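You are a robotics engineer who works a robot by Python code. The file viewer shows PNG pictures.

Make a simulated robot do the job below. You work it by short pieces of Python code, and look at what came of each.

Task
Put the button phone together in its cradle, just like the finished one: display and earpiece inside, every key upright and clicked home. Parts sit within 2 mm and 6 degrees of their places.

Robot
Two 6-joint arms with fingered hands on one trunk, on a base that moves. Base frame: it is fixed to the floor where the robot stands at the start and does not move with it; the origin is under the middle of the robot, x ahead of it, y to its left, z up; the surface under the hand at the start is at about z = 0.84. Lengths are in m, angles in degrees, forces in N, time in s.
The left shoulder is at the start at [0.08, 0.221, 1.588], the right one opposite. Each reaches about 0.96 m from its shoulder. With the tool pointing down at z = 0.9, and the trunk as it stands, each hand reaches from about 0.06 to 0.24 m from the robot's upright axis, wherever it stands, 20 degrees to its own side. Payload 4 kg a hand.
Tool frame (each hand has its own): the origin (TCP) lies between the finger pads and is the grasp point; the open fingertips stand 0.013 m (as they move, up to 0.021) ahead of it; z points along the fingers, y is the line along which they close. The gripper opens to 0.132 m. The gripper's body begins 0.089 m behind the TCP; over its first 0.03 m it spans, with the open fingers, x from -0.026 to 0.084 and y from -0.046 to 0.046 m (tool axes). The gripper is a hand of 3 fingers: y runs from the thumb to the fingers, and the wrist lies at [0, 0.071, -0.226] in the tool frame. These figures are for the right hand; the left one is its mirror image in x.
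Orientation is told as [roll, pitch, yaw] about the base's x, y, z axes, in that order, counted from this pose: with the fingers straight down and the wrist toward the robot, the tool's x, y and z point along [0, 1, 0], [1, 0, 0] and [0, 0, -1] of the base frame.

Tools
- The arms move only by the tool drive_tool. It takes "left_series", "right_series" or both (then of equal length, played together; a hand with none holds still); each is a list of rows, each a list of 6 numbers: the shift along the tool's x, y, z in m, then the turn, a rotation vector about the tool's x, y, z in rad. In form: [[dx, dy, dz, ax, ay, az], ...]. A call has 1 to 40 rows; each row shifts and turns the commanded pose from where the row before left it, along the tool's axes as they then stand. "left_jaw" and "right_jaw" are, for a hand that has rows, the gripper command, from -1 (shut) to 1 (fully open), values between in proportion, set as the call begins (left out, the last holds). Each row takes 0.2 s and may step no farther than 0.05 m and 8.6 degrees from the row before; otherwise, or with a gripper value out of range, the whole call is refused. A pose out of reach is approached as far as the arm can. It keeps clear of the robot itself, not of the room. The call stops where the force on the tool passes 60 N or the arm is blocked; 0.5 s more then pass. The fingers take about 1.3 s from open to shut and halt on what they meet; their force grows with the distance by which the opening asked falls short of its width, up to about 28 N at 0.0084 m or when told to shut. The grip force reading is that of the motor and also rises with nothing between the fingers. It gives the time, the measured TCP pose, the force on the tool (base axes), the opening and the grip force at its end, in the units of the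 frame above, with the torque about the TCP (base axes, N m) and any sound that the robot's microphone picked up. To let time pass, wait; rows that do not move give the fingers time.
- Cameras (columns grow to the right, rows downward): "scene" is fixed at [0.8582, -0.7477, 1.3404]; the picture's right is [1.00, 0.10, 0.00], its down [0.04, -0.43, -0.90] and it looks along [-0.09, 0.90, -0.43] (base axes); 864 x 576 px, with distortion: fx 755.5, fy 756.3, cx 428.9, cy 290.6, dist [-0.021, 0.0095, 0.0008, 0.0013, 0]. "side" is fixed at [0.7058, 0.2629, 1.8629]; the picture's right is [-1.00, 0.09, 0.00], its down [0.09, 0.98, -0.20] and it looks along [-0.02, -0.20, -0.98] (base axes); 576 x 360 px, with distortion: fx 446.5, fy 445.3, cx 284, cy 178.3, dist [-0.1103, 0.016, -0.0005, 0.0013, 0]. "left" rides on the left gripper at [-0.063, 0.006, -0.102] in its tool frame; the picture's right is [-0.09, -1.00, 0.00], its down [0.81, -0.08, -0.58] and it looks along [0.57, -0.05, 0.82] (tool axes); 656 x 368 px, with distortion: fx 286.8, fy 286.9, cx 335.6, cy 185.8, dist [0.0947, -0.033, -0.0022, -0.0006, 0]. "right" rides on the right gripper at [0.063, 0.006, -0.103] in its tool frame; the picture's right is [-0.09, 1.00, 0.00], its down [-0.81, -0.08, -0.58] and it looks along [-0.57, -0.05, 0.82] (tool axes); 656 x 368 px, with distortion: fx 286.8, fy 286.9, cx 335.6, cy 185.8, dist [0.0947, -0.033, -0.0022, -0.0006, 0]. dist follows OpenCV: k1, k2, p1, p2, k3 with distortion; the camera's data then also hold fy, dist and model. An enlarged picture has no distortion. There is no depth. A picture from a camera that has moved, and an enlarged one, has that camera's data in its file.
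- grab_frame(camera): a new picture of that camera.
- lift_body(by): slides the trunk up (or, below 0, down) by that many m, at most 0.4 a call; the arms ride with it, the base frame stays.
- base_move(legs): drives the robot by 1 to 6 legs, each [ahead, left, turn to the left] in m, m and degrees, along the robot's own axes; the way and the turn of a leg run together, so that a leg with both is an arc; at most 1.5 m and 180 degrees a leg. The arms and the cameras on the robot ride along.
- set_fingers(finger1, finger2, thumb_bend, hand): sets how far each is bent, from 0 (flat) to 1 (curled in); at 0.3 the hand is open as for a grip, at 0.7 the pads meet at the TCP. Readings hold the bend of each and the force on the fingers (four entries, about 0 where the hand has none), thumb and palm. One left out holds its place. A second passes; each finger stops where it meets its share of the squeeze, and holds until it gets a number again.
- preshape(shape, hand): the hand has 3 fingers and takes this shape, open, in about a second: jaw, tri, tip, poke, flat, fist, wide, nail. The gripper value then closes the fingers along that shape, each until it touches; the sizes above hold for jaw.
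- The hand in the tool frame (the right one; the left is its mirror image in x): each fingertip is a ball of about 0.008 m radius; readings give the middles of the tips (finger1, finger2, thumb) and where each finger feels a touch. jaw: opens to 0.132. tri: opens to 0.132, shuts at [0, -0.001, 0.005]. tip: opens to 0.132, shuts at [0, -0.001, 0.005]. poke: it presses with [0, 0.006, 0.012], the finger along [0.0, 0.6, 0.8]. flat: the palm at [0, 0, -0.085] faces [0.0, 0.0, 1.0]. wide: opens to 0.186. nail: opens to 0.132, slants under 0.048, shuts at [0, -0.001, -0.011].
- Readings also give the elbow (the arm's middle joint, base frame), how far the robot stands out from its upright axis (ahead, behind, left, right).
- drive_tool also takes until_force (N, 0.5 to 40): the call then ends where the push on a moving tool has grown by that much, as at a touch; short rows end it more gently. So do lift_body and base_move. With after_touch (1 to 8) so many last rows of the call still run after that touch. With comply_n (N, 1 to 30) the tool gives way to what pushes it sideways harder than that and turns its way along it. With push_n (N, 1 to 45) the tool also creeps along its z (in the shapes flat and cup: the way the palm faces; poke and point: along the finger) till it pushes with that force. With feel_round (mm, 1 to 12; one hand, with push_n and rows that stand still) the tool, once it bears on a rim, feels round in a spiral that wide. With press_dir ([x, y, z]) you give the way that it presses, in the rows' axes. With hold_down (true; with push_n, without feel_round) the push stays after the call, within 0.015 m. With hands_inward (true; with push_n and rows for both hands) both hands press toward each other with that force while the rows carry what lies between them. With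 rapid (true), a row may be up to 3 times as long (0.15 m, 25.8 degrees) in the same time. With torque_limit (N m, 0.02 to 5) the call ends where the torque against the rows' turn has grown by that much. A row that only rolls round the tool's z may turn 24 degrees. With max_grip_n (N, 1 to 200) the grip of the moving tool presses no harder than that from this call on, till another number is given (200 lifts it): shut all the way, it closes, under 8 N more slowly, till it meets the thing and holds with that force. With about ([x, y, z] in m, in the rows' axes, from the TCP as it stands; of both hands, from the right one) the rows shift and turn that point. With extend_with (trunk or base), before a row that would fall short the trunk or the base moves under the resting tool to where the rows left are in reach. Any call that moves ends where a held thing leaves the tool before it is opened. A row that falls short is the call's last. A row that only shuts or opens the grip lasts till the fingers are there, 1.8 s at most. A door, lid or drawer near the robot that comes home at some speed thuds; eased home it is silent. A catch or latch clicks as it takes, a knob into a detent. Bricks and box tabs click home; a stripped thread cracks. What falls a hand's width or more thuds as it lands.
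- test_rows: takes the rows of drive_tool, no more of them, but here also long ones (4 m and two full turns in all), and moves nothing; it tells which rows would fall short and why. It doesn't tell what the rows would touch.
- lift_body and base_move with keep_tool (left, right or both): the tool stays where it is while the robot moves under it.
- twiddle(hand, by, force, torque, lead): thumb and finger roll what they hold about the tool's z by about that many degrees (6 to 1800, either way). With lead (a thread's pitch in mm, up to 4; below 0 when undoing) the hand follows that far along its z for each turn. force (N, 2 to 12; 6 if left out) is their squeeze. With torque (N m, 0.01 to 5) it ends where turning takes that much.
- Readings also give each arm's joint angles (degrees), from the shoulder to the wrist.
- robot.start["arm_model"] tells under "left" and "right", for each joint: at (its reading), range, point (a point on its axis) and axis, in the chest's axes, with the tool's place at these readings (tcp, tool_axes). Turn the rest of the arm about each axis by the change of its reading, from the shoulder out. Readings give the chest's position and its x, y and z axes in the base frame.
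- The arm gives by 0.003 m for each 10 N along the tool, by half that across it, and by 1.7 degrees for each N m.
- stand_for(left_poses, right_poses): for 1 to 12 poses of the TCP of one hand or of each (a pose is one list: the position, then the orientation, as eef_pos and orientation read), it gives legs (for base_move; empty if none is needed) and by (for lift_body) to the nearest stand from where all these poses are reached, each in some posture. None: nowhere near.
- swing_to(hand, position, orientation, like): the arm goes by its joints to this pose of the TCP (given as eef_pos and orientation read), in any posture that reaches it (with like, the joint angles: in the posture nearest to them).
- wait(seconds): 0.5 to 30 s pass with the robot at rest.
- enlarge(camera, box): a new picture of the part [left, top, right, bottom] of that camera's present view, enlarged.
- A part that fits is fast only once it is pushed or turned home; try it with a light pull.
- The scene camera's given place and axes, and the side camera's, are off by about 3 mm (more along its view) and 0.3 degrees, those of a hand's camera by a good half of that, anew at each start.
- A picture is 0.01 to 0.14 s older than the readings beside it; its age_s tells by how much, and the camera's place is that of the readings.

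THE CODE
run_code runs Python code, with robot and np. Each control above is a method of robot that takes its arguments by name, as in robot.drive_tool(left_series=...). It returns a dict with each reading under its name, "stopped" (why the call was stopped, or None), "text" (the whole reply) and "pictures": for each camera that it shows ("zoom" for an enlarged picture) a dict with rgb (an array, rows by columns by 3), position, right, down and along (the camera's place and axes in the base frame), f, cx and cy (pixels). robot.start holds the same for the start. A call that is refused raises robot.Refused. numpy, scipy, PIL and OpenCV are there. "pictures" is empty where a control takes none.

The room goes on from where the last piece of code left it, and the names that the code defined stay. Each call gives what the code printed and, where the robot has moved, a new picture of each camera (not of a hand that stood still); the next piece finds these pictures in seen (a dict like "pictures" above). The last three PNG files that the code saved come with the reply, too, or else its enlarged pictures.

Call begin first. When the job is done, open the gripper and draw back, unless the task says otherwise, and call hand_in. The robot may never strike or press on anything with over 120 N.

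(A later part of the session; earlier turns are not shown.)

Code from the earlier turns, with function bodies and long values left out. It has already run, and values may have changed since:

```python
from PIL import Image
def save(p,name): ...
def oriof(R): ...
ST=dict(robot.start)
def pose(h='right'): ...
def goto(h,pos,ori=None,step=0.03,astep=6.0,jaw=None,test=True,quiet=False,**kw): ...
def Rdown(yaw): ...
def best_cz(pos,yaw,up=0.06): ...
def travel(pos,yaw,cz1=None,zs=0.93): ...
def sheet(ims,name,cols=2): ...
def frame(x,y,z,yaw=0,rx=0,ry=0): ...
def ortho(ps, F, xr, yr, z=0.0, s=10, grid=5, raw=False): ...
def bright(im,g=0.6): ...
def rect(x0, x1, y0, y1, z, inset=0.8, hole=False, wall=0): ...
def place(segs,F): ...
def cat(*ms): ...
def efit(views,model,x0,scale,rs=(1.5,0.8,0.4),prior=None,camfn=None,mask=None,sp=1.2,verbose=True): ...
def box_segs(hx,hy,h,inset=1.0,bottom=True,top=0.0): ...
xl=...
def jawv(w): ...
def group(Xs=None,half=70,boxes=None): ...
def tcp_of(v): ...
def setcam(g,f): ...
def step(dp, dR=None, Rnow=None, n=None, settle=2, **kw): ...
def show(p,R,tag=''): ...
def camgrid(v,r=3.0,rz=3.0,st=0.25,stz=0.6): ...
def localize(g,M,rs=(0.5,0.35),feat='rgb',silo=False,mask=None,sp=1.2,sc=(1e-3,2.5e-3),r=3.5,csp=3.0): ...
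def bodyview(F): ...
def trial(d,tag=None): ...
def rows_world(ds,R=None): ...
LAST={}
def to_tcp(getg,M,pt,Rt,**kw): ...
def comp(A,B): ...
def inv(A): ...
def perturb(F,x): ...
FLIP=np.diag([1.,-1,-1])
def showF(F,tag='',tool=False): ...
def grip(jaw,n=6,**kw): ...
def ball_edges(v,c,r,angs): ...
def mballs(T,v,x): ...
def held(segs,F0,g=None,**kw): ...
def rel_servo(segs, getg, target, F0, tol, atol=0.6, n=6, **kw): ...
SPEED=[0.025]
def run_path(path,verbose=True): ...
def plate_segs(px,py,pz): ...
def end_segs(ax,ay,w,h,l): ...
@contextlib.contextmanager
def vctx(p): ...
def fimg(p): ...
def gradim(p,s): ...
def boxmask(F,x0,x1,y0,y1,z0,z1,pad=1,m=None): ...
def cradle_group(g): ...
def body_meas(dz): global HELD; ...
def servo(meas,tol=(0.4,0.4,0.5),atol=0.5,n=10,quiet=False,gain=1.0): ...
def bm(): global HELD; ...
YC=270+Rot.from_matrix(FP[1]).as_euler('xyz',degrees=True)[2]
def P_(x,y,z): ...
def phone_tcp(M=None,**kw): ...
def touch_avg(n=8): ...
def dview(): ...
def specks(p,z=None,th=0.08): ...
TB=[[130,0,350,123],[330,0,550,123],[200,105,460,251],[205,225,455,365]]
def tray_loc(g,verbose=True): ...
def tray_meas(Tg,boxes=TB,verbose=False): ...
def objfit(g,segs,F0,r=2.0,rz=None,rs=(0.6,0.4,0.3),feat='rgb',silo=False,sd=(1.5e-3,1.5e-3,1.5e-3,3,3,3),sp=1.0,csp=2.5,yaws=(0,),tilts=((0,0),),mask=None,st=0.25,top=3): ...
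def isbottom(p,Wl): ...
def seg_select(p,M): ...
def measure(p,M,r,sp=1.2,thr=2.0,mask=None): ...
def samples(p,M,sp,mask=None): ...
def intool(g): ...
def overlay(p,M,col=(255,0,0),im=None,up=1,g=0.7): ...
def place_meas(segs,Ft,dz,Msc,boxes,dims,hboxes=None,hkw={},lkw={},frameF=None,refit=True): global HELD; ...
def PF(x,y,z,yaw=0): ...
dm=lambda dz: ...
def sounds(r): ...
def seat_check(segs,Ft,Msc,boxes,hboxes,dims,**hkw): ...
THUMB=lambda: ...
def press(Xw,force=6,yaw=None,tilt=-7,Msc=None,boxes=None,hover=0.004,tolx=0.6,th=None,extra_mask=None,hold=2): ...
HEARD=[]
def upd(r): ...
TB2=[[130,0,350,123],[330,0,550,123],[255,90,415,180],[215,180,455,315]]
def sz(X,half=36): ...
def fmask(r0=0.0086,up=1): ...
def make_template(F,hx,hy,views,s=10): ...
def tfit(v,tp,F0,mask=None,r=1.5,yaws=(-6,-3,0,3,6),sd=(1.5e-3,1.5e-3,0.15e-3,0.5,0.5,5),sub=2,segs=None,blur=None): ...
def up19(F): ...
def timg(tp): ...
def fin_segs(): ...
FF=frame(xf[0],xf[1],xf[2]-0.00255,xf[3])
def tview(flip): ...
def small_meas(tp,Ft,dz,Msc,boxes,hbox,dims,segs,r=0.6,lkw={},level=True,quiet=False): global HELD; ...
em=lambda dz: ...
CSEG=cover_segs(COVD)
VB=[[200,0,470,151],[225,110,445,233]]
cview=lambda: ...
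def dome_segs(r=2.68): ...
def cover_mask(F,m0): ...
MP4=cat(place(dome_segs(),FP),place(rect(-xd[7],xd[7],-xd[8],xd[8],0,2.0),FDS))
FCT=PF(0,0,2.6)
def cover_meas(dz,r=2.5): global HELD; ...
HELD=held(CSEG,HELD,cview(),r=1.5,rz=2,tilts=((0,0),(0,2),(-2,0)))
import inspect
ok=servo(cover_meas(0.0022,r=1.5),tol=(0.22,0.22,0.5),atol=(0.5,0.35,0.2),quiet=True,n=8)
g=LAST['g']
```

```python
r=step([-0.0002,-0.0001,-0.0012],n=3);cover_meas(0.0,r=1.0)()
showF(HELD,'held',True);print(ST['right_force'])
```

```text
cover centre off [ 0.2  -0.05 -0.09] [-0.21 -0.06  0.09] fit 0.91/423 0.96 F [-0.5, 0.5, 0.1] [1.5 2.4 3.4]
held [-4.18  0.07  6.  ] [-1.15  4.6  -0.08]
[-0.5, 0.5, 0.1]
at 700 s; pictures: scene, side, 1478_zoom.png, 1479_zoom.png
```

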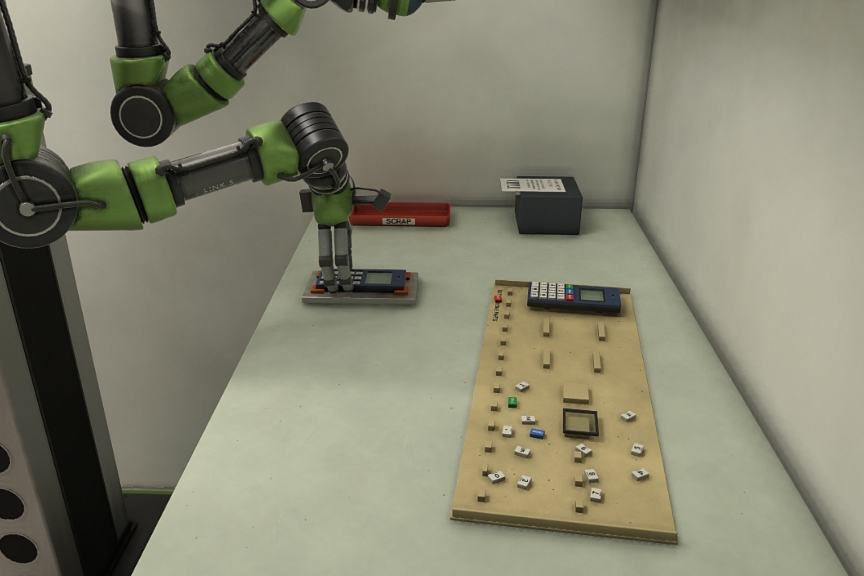

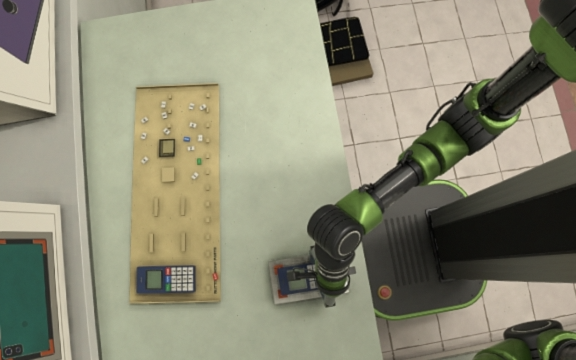

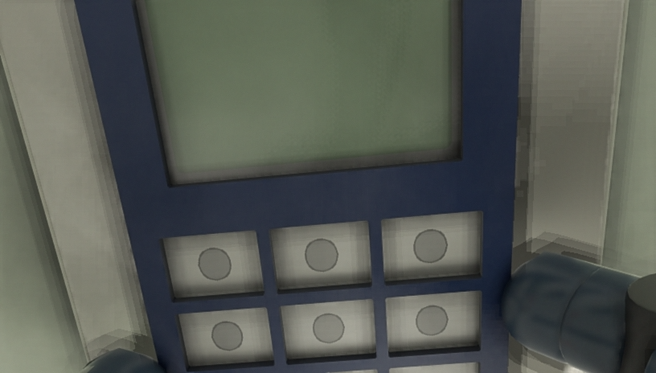

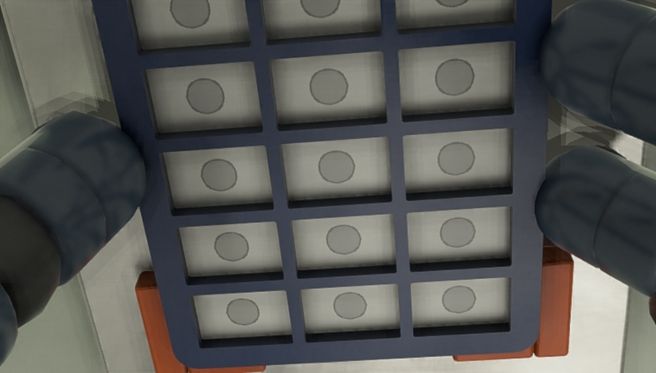

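```python
r=grip(jawv(0.070),6)
r=step([0,0,0.03],n=6)
p,R=pose();print(p)
goto('right',p+[0,0,0.015],Rdown(YC),quiet=True)
print(VB)
sheet([sz(P_(31,0,0),60)['rgb'] if isinstance(sz(P_(31,0,0),60),dict) else sz(P_(31,0,0),60)],'a.png',1)
```

```text
grip: open 0.0691 gf 0.0 [0.1, 0.0, 0.0, 0.0, 0.0, 0.0] F [0.6, -0.7, 0.4] [[0.0117, 0.0412, 0.0047], [-0.0113, 0.0416, 0.0056], [-0.0007, -0.0443, 0.0038]] None
[0.6244 0.2777 0.8989]
[[200, 0, 470, 151], [225, 110, 445, 233]]
at 704 s; pictures: scene, right, side, a.png
```

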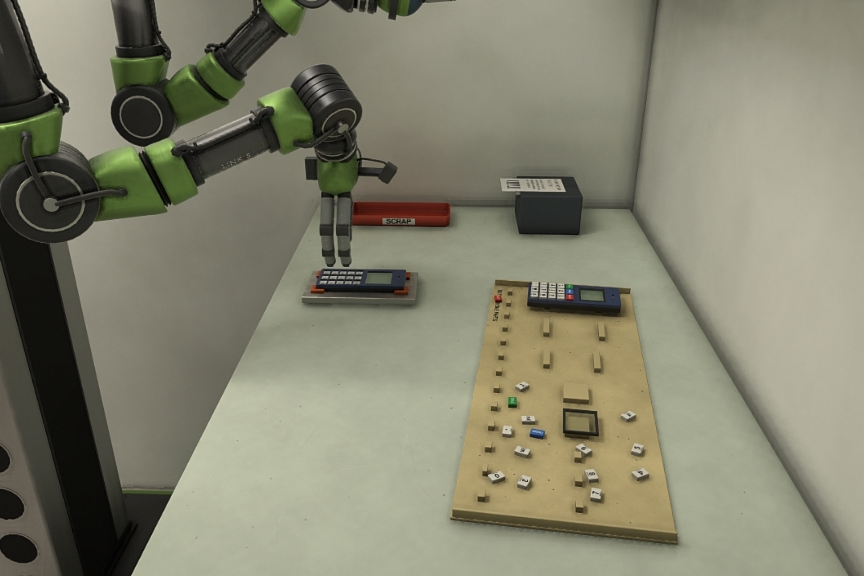

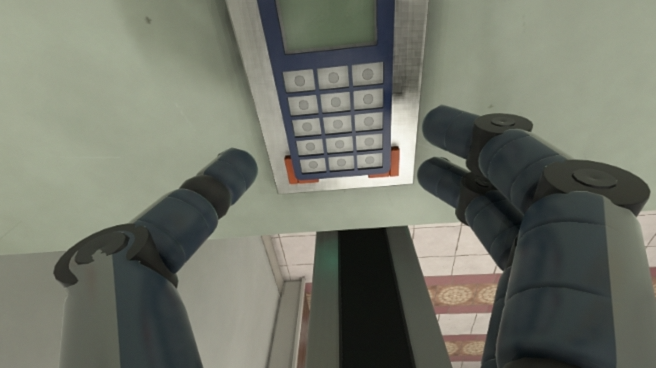

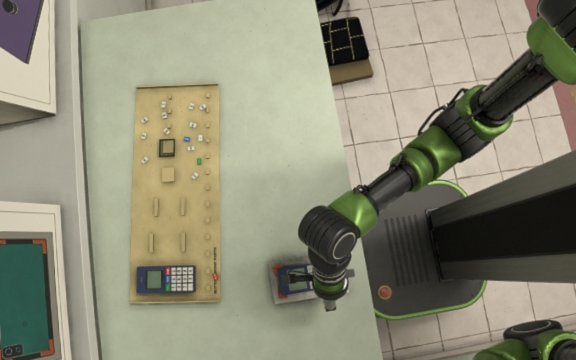

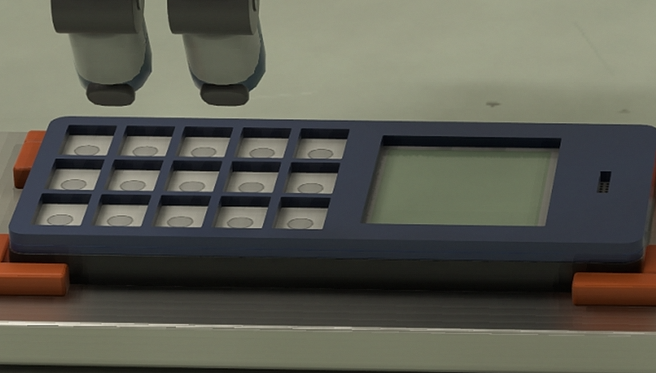

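```python
def desc(M):
    print(type(M),[np.shape(a) for a in M] if isinstance(M,(tuple,list)) and len(M)<8 else len(M))
for n in ['CSEG','MP','MP2','MP3','MP4','DSEG','ESEG']: print(n,end=' ');desc(globals()[n])
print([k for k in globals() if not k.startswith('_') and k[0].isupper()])
print(xl,TB,TB2)
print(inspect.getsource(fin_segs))
```

```text
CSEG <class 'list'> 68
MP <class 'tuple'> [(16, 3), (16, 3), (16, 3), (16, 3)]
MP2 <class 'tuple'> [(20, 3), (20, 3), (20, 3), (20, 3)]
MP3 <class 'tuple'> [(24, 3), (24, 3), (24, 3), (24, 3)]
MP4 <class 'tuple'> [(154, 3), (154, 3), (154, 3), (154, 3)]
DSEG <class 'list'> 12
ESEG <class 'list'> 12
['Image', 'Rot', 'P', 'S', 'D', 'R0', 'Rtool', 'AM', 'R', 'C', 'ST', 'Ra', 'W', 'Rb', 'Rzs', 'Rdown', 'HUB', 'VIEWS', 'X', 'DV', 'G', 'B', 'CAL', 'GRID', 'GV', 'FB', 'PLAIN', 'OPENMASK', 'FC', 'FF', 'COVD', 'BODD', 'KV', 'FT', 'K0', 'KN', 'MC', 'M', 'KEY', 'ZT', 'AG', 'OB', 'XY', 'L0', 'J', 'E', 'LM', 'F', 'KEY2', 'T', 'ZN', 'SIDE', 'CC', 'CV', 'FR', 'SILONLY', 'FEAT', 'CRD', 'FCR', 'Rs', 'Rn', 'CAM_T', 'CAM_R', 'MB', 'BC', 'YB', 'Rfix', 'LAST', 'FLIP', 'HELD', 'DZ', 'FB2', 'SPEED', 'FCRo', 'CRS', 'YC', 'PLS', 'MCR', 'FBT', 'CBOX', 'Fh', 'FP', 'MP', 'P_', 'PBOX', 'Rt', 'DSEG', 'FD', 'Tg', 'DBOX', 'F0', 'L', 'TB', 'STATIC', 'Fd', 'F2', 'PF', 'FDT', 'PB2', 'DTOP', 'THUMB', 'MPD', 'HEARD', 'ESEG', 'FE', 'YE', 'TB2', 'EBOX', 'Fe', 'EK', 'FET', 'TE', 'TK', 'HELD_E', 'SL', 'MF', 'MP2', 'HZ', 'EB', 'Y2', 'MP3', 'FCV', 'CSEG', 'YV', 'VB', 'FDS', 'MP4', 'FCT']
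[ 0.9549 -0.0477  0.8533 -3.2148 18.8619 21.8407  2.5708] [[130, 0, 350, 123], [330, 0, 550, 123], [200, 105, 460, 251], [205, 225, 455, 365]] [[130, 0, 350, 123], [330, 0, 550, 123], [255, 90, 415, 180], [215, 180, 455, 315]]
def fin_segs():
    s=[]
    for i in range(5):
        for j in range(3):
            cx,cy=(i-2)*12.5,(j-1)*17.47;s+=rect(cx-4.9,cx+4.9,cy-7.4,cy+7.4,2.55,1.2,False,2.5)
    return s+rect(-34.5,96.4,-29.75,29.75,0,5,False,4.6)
at 704 s; pictures: none, as the robot has not moved
```

```python
Ls=np.linalg.norm(MP4[1]-MP4[0],axis=1);kd=Ls<0.003;print(kd.sum())
DOM=tuple(a[kd] for a in MP4)
MCV=place(CSEG,FCT)
r=upd(robot.preshape(shape='nail',hand='right'));r=grip(jawv(0.024),6)
goto('right',P_(34,-17,25),Rdown(YC),quiet=True)
g=group(boxes=[[130,0,400,151],[150,110,420,261]]);info=localize(g,MCV,mask=fmask());print(info['inl'],info['n'],(info['e']*1000).round(2))
sheet([overlay(v,cat(MCV,DOM)) for v in g],'a.png',2)
```

```text
150
grip: open 0.0235 gf 0.1 [0.0, 0.1, 0.0, 0.0, 0.0, 0.0] F [0.1, -0.6, 0.1] [[0.0119, 0.02, -0.0115], [-0.0118, 0.0197, -0.0105], [-0.0001, -0.021, -0.0121]] None
0.9635220125786164 795 [-0.58 -0.03  0.33 -0.91 -2.37  2.45]
at 709 s; pictures: scene, right, side, a.png
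```

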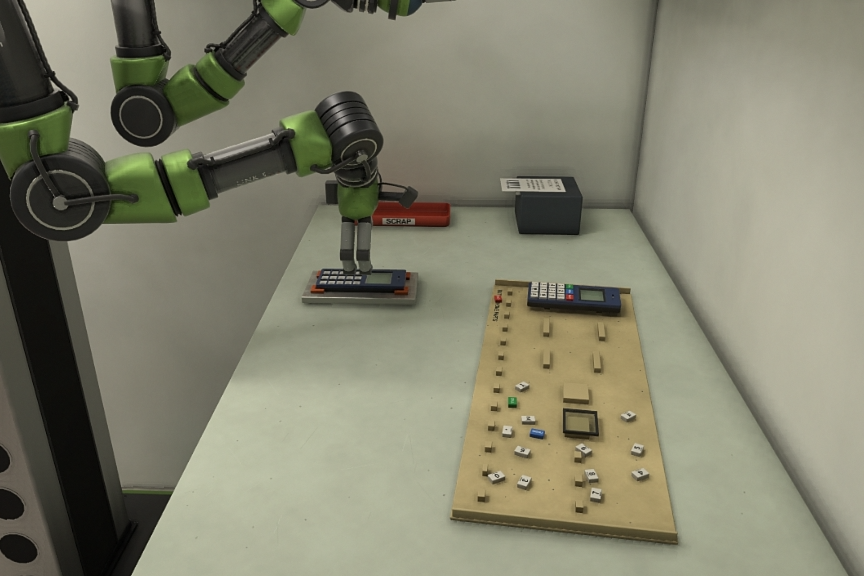

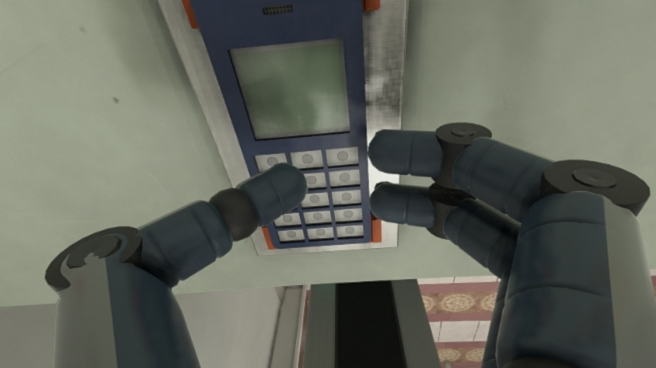

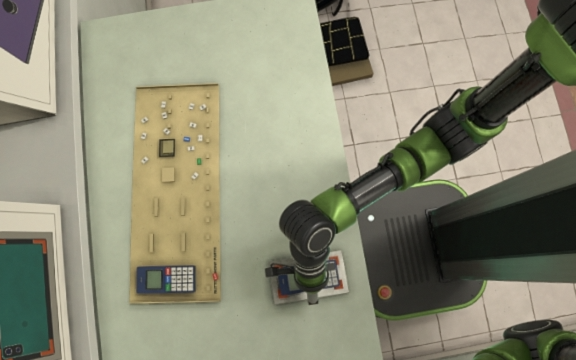

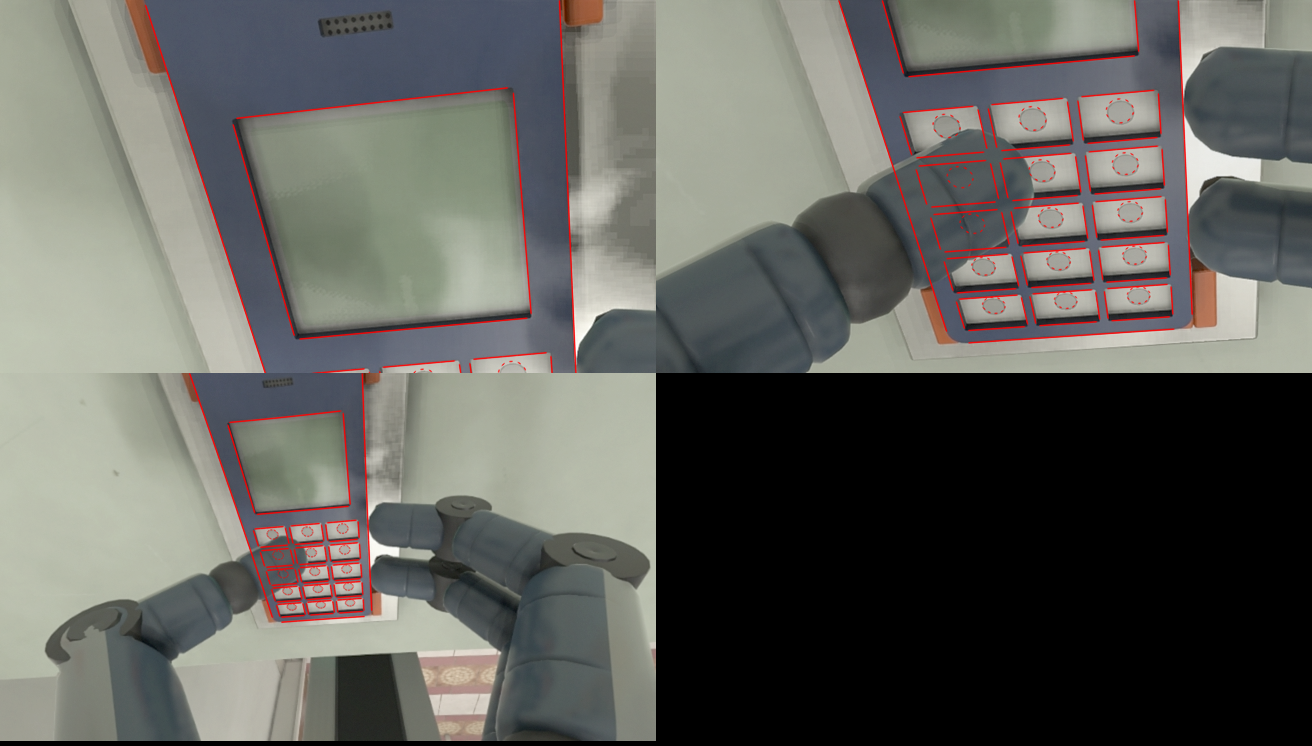

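```python
CB=[[130,0,400,151],[150,110,420,261]]
r=press(P_(34,0,2.6),force=8,Msc=MCV,boxes=CB)
print(HEARD)
```

```text
[1] err tool mm [0.05 0.37 0.35] deg [ 0.09 -0.12  0.47] OK
   >>> heard: snap t= 715.2
press: F [-1.4, -0.9, 9.8] [0.0, 0.1, 0.1, 0.1, 9.4, 0.0] sank 0.1 ['heard: snap'] None
[(643.1, 'heard: snap'), (715.2, 'heard: snap')]
at 715 s; pictures: scene, right, side, 1499_zoom.png, 1502_zoom.png, 1503_zoom.png
```

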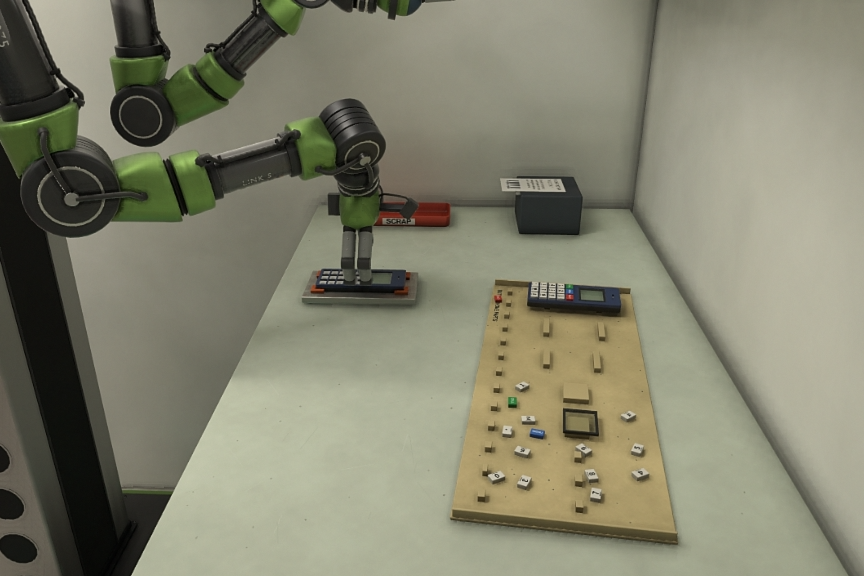

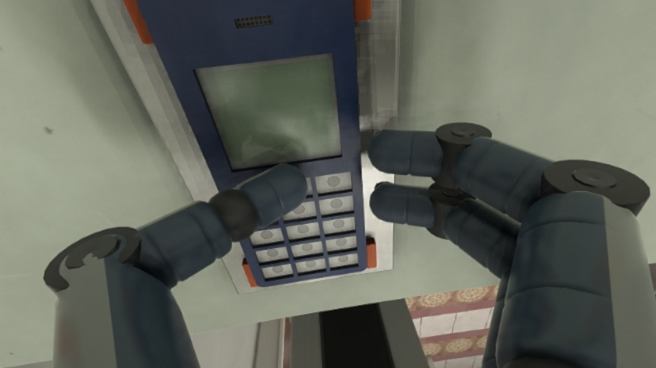

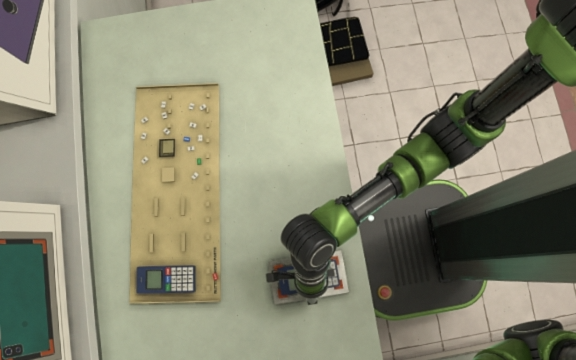

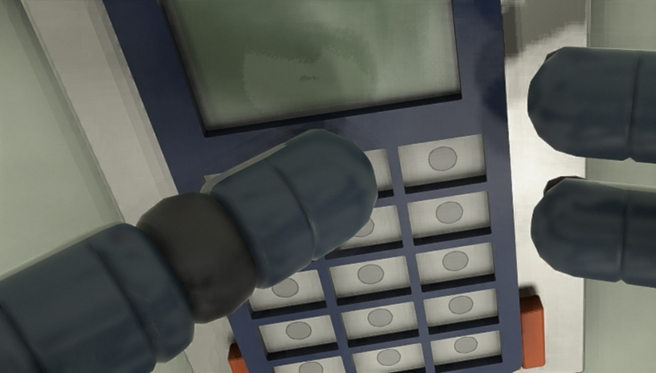

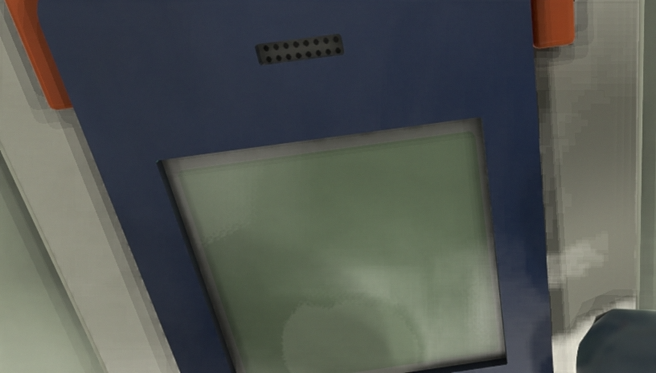

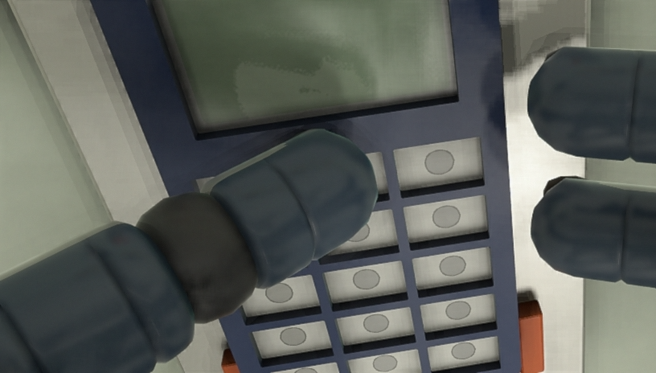

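```python
step([0,0,0.012],n=3)
r=press(P_(84,14,2.6),force=8,Msc=MCV,boxes=[[150,110,420,261],[170,200,440,351]]);step([0,0,0.012],n=3)
r=press(P_(-26,27.3,2.6),force=8,Msc=MCV,boxes=[[200,0,470,151],[200,80,470,231]]);step([0,0,0.02],n=3)
sheet([sz(P_(31,0,0),60),sz(FF[0]+FF[1]@[0.031,0,0],60)],'a.png',1)
```

```text
[1] err tool mm [ 0.32 -0.03 -0.86] deg [ 0.03 -0.08  0.32] OK
press: F [-1.3, -3.3, 9.7] [0.0, 0.1, 0.0, 0.0, 9.2, 0.0] sank 0.0 [] None
  [1] err tool mm [-0.53  0.45  0.25] deg [ 0.05 -0.06 -0.14] OK
press: F [-1.0, -1.6, 7.5] [0.1, 0.1, 0.0, 0.0, 8.4, 0.0] sank 0.4 [] None
at 731 s; pictures: scene, right, side, a.png
```

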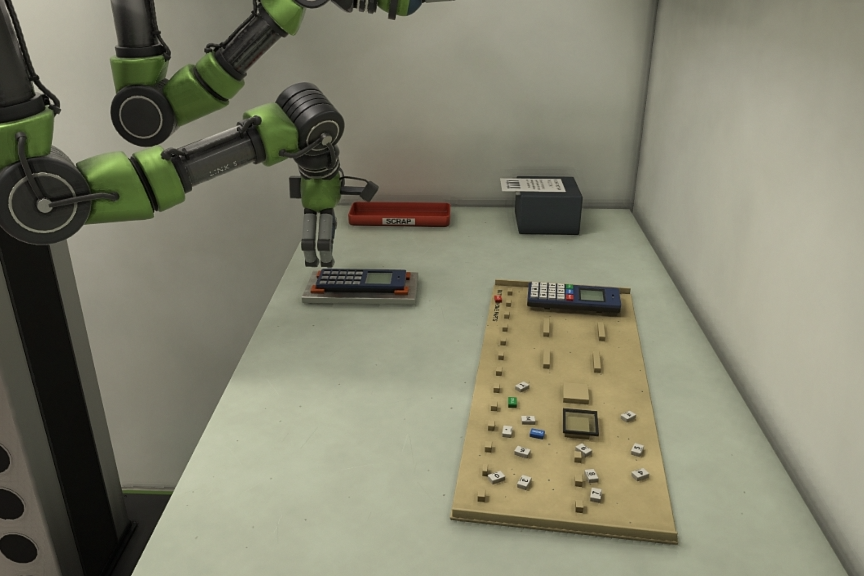

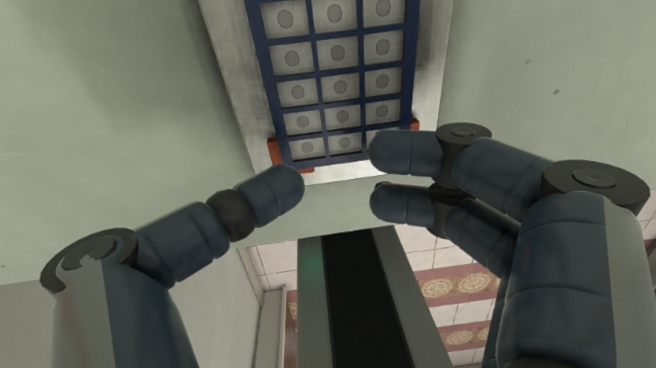

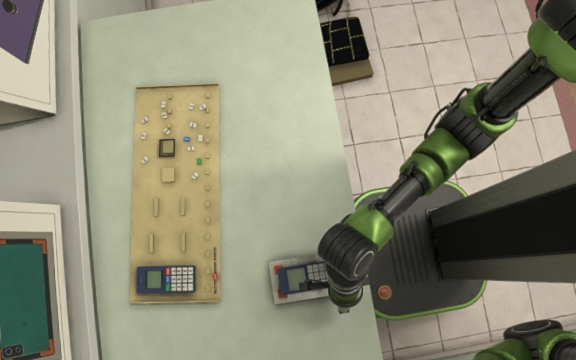

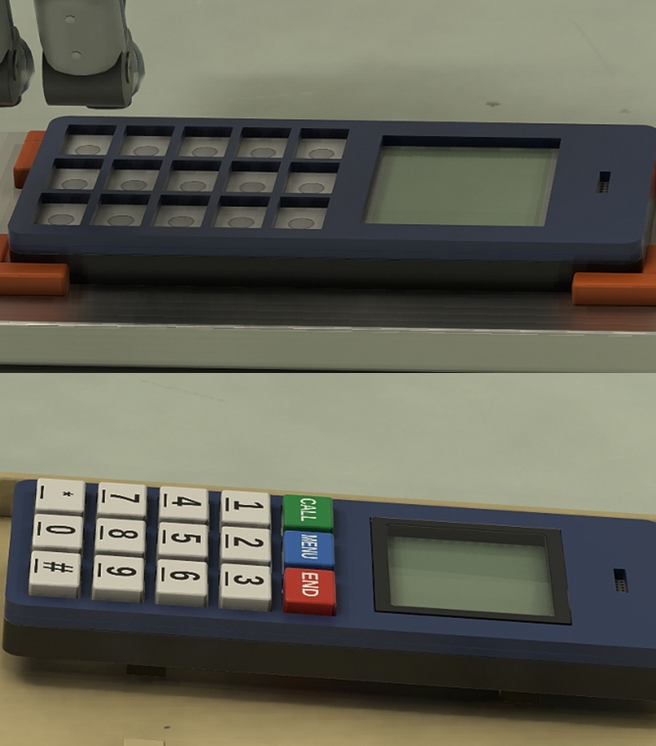

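```python
SPEED[0]=0.025
step([0,0,0.02],n=3)
goto('right',pose()[0],Rdown(YC),quiet=True)
grip(jawv(0.0385),5)
FL=frame(xl[0],xl[1],xl[2],xl[3]);YL=270+xl[3]
c,m=best_cz(FL[0],YL);print(c,m)
travel(FL[0]+[0,0,0.03],YL,c)
g=group([FL[0]],110)
LSEG=box_segs(xl[4],xl[5],xl[6],1.5)
sheet([overlay(g[0],place(LSEG,FL)),bright(g[0]['rgb'],0.6)],'a.png',2)
```

```text
grip: open 0.0389 gf 0.1 [0.0, 0.0, 0.0, 0.0, 0.0, 0.1] F [-0.2, -0.6, 0.1] [[0.0121, 0.0281, -0.0107], [-0.0117, 0.0272, -0.0111], [0.0002, -0.0275, -0.0123]] None
1.33 11.829806187279882
['21 rows', 'trunk 1.33', '3 rows'] [0.9548, -0.0467, 0.8832] [0.0, 0.2, -93.3] [14.9, 49.0, 0.0, 46.5, 40.4, -99.3, 87.3] open 0.0389
at 743 s; pictures: scene, right, left, side, a.png
```

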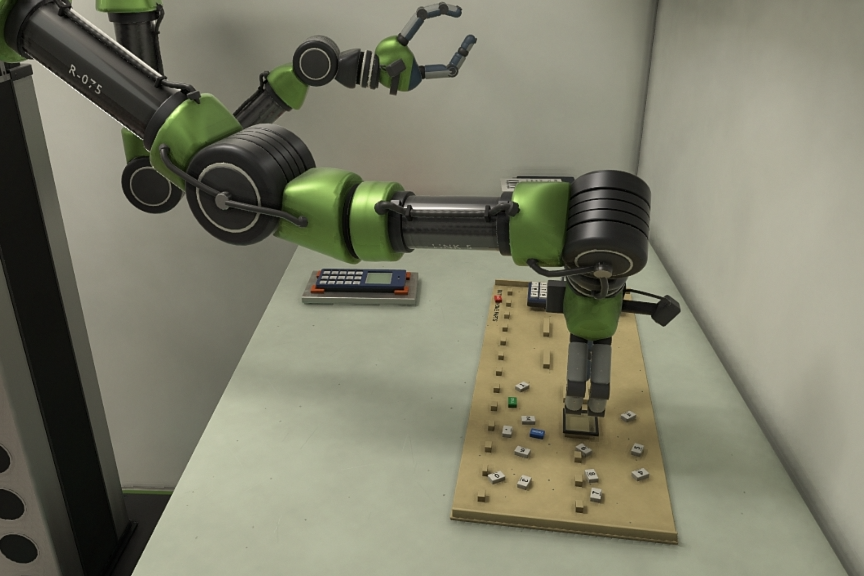

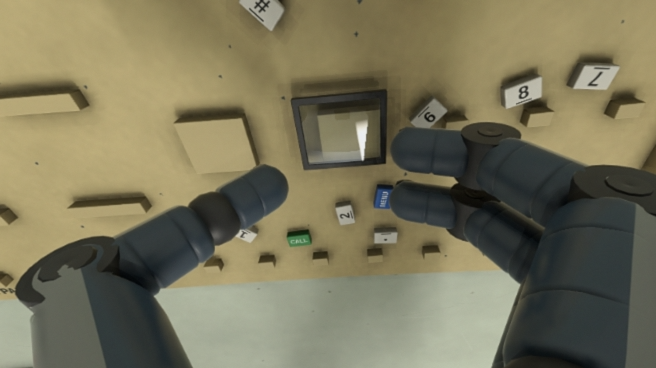

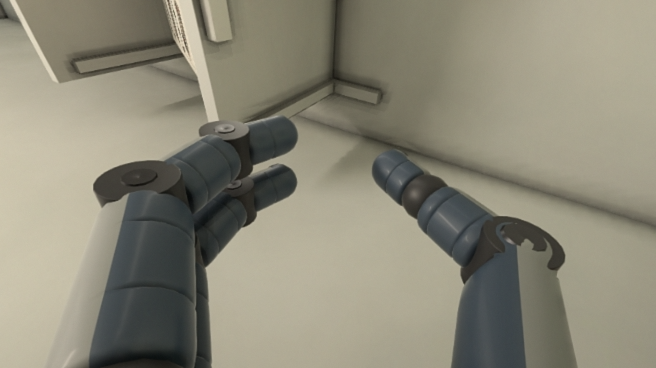

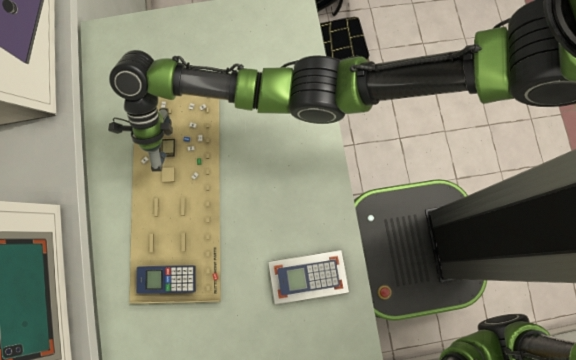

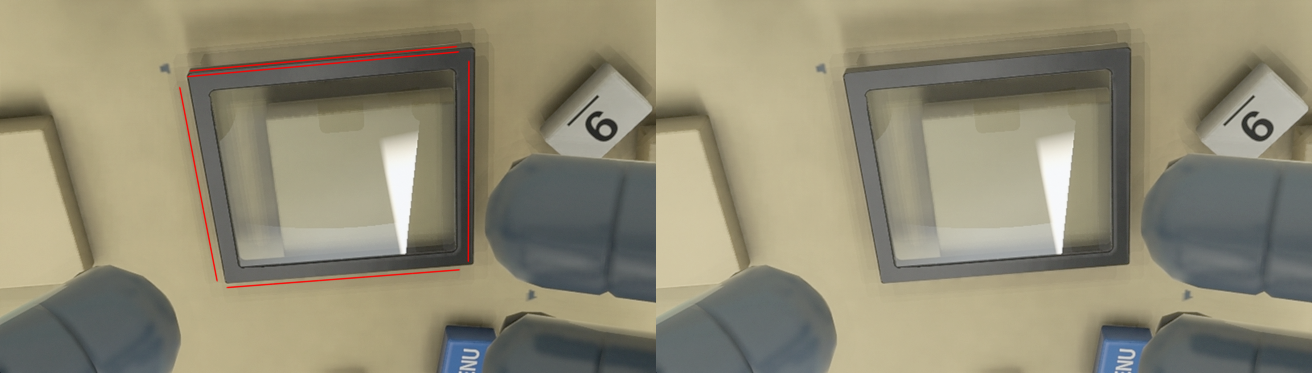

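```python
print(FLIP)
F1,i1=objfit(g,LSEG,FL,mask=fmask(),r=3,rz=1.5);showF(F1,'lens');print(i1['inl'])
save(ortho(g[0],F1,(-24,24),(-26,26),0,14),'a.png') if False else Image.fromarray(bright(ortho(g[0],F1,(-24,24),(-26,26),0,14),0.7)).save('a.png')
```

```text
[[ 1.  0.  0.]
 [ 0. -1.  0.]
 [ 0.  0. -1.]]
lens [954.91 -48.78 852.2 ] [ 0.1  -0.27 -3.28]
0.973404255319149
at 743 s; pictures: a.png
```

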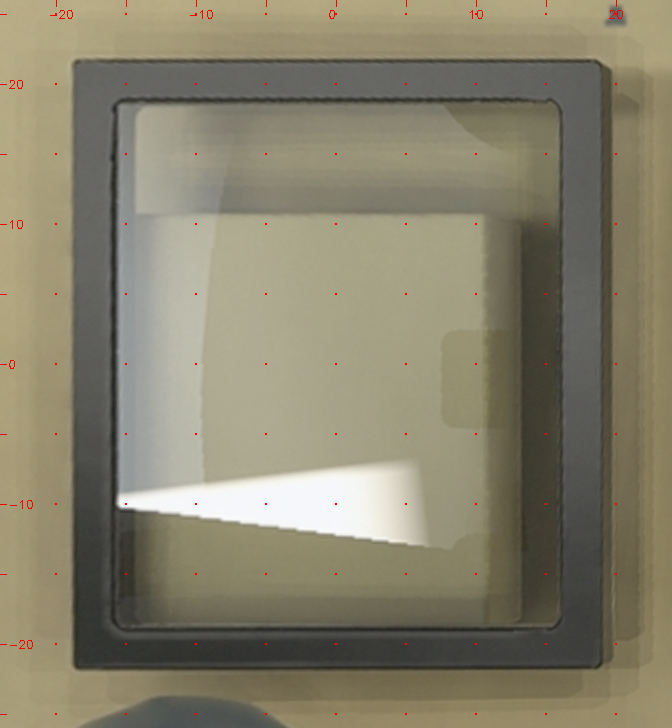

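```python
LSEG=box_segs(18.83,21.78,2.57,1.5)+rect(-15.95,15.95,-18.9,18.9,0,1.5,True,0)
LB=[[225,85,455,214],[225,130,455,259]]
tg=(np.array([0,-0.0024,-0.0031]),FLIP)
Tg=comp(F1,inv(tg));goto('right',Tg[0]+[0,0,0.008],Tg[1],quiet=True)
tg1=(tg[0]+[0,0,0.006],FLIP)
ok=rel_servo(LSEG,lambda:group(boxes=LB),tg1,(tg[0]+[0,0,0.008],FLIP),(0.7,0.5,0.8),r=3)
sheet([overlay(v,place(LSEG,LAST['rel'])) for v in LAST['gt']],'a.png',2)
```

```text
held (0.74,472) [ 0.53 -2.24  2.52] [-0.43  0.64  0.12]
held (0.78,475) [-0.4  -2.5   3.25] [0.27 0.24 0.07]
  [1] err tool mm [-0.39 -0.09  0.36] deg [0.28 0.23 0.07] OK
at 746 s; pictures: scene, right, side, a.png
```

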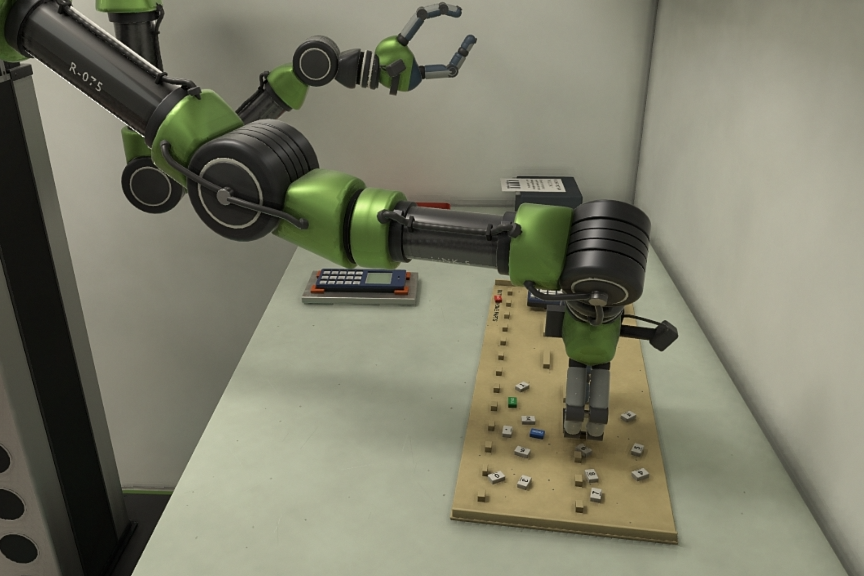

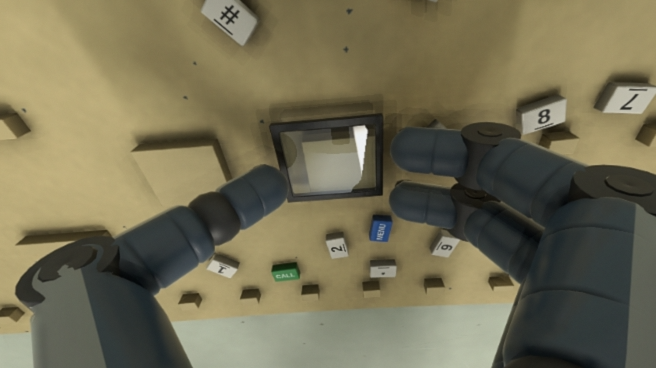

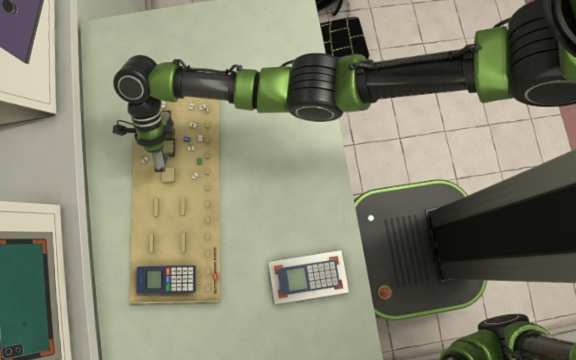

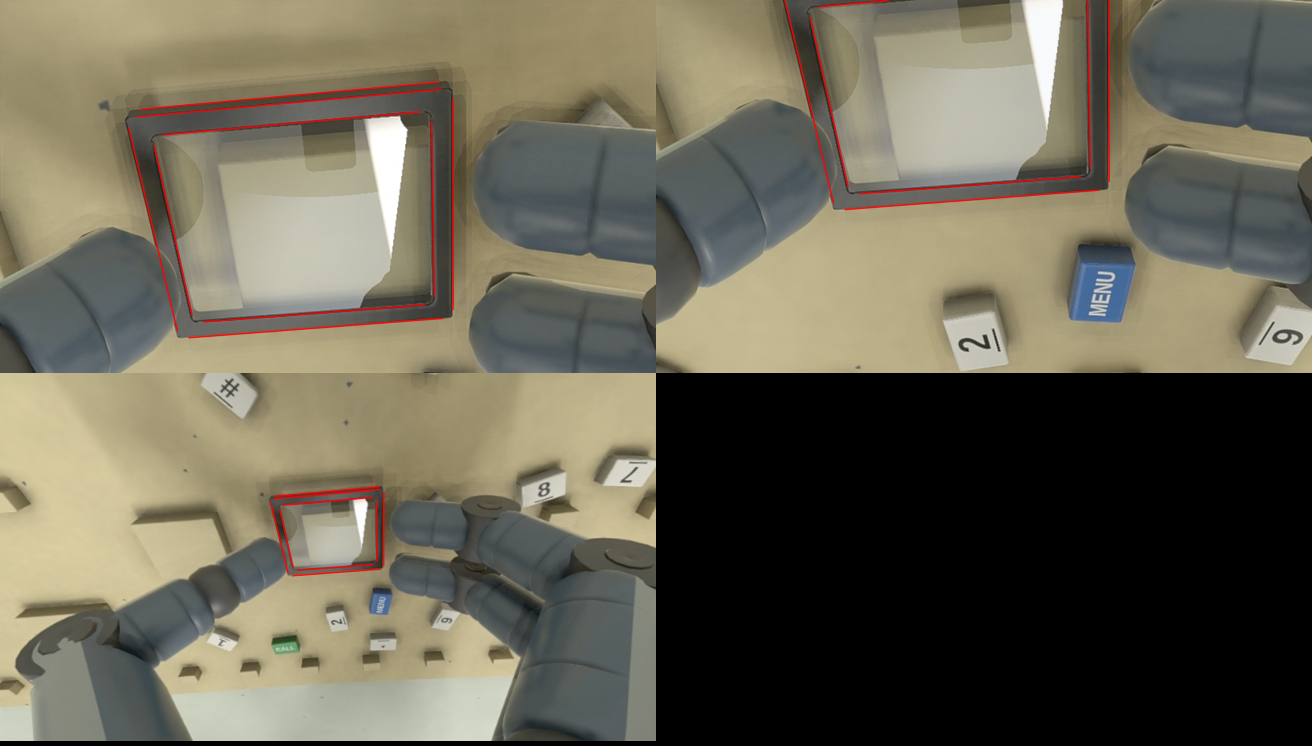

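```python
gt=LAST['gt'];Fo=LAST['rel']
def lm(x): return box_segs(18.83+x[6],21.78+x[7],2.57,1.5)+rect(-15.95-x[8],15.95+x[8],-18.9-x[9],18.9+x[9],0,1.5,True,0)
x,info=efit(gt[:-1],lambda x:place(lm(x),perturb(Fo,x[:6])),np.zeros(10),[1e-3]*3+[1,1,1]+[0.02,0.02,0.3,0.3],rs=(0.4,0.3,0.2),mask=fmask());print((x[:3]*1000).round(2),x[3:].round(2))
Fq,iq=objfit(gt,box_segs(18.83,21.78,2.57,1.5),Fo,mask=fmask(),r=0);showF(Fq,'outer only',True);print(iq['inl'])
LSEG=lm(x)
```

```text
edges 398 inliers 0.99
[-0.02  0.01  0.02] [-0.13 -0.27 -0.02  0.04 -0.04  0.22  0.05]
outer only [-0.11 -2.61  2.69] [ 0.23 -0.39  0.03]
1.0
at 746 s; pictures: none, as the robot has not moved
```

```python
ok=rel_servo(LSEG,lambda:group(boxes=LB),tg,Fq,(0.7,0.5,0.35),r=1.5,n=8)
if ok:
    r=grip(-1,10,max_grip_n=5)
    HELD=held(LSEG,tg,group(boxes=LB),r=2)
    r=step([0,0,0.008],n=4)
    HELD=held(LSEG,HELD,group(boxes=LB),r=2)
    sheet([overlay(v,place(LSEG,HELD)) for v in LAST['gt']]+[sz(FL[0],40)],'a.png',2)
```

```text
held (0.98,478) [ 0.03 -2.6   2.42] [ 0.26 -0.84 -0.02]
held (0.95,481) [ 0.19 -2.19 -2.25] [ 0.12  0.21 -0.01]
held (0.96,491) [-0.23 -1.95 -2.37] [0.05 0.26 0.03]
held (0.94,484) [ 0.09 -2.14 -3.91] [-2.05  0.29  1.06]
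held (0.91,490) [ 0.21 -2.32 -3.74] [-0.06 -0.07  0.76]
held (0.87,497) [-1.03 -2.35 -1.58] [1.51 0.97 0.24]
held (0.84,493) [-0.17 -1.9  -4.04] [-3.17  0.3   0.06]
held (0.94,489) [ 0.08 -0.65 -2.81] [ 2.96 -0.68 -0.21]
  [7] err tool mm [0.11 1.59 0.41] deg [ 2.93 -0.79 -0.19]
at 751 s; pictures: scene, right, side, 1579_zoom.png, 1582_zoom.png, 1583_zoom.png
```

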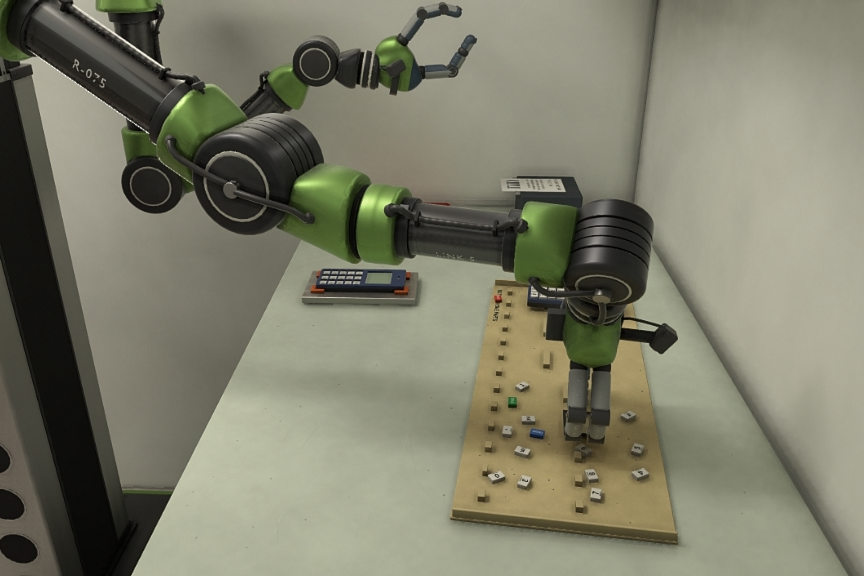

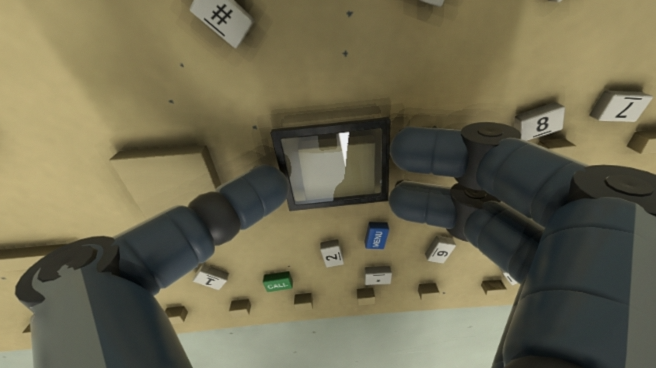

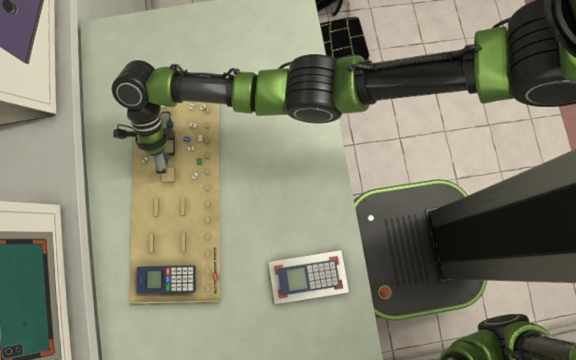

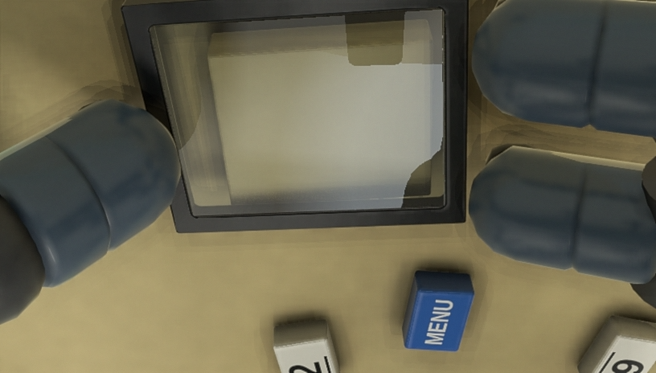

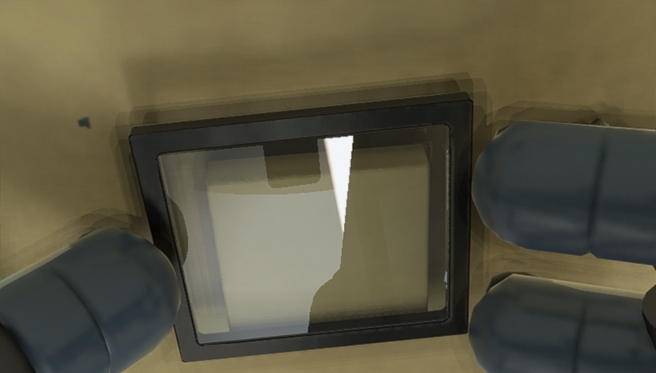

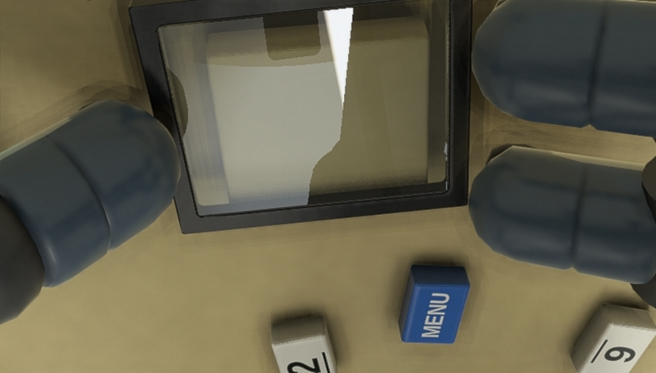

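```python
step([0,0,0.006],n=3)
p,R=pose();goto('right',p,Rdown(YL),quiet=True)
Fq=held(LSEG,(np.array([0,-0.002,0.003]),FLIP),group(boxes=LB),r=3);print(ST['right_fingertips'],oriof(pose()[1]))
sheet([overlay(v,place(LSEG,Fq)) for v in LAST['gt']]+[sz(FL[0],40)],'a.png',2)
```

```text
held (0.94,488) [-0.2  -1.21  3.87] [ 0.55 -0.19  1.18]
[[0.0121, 0.0281, -0.0107], [-0.0117, 0.0272, -0.0111], [0.0002, -0.0275, -0.0123]] [ -0.2  -0.5 -93.2]
at 752 s; pictures: scene, right, side, a.png
```

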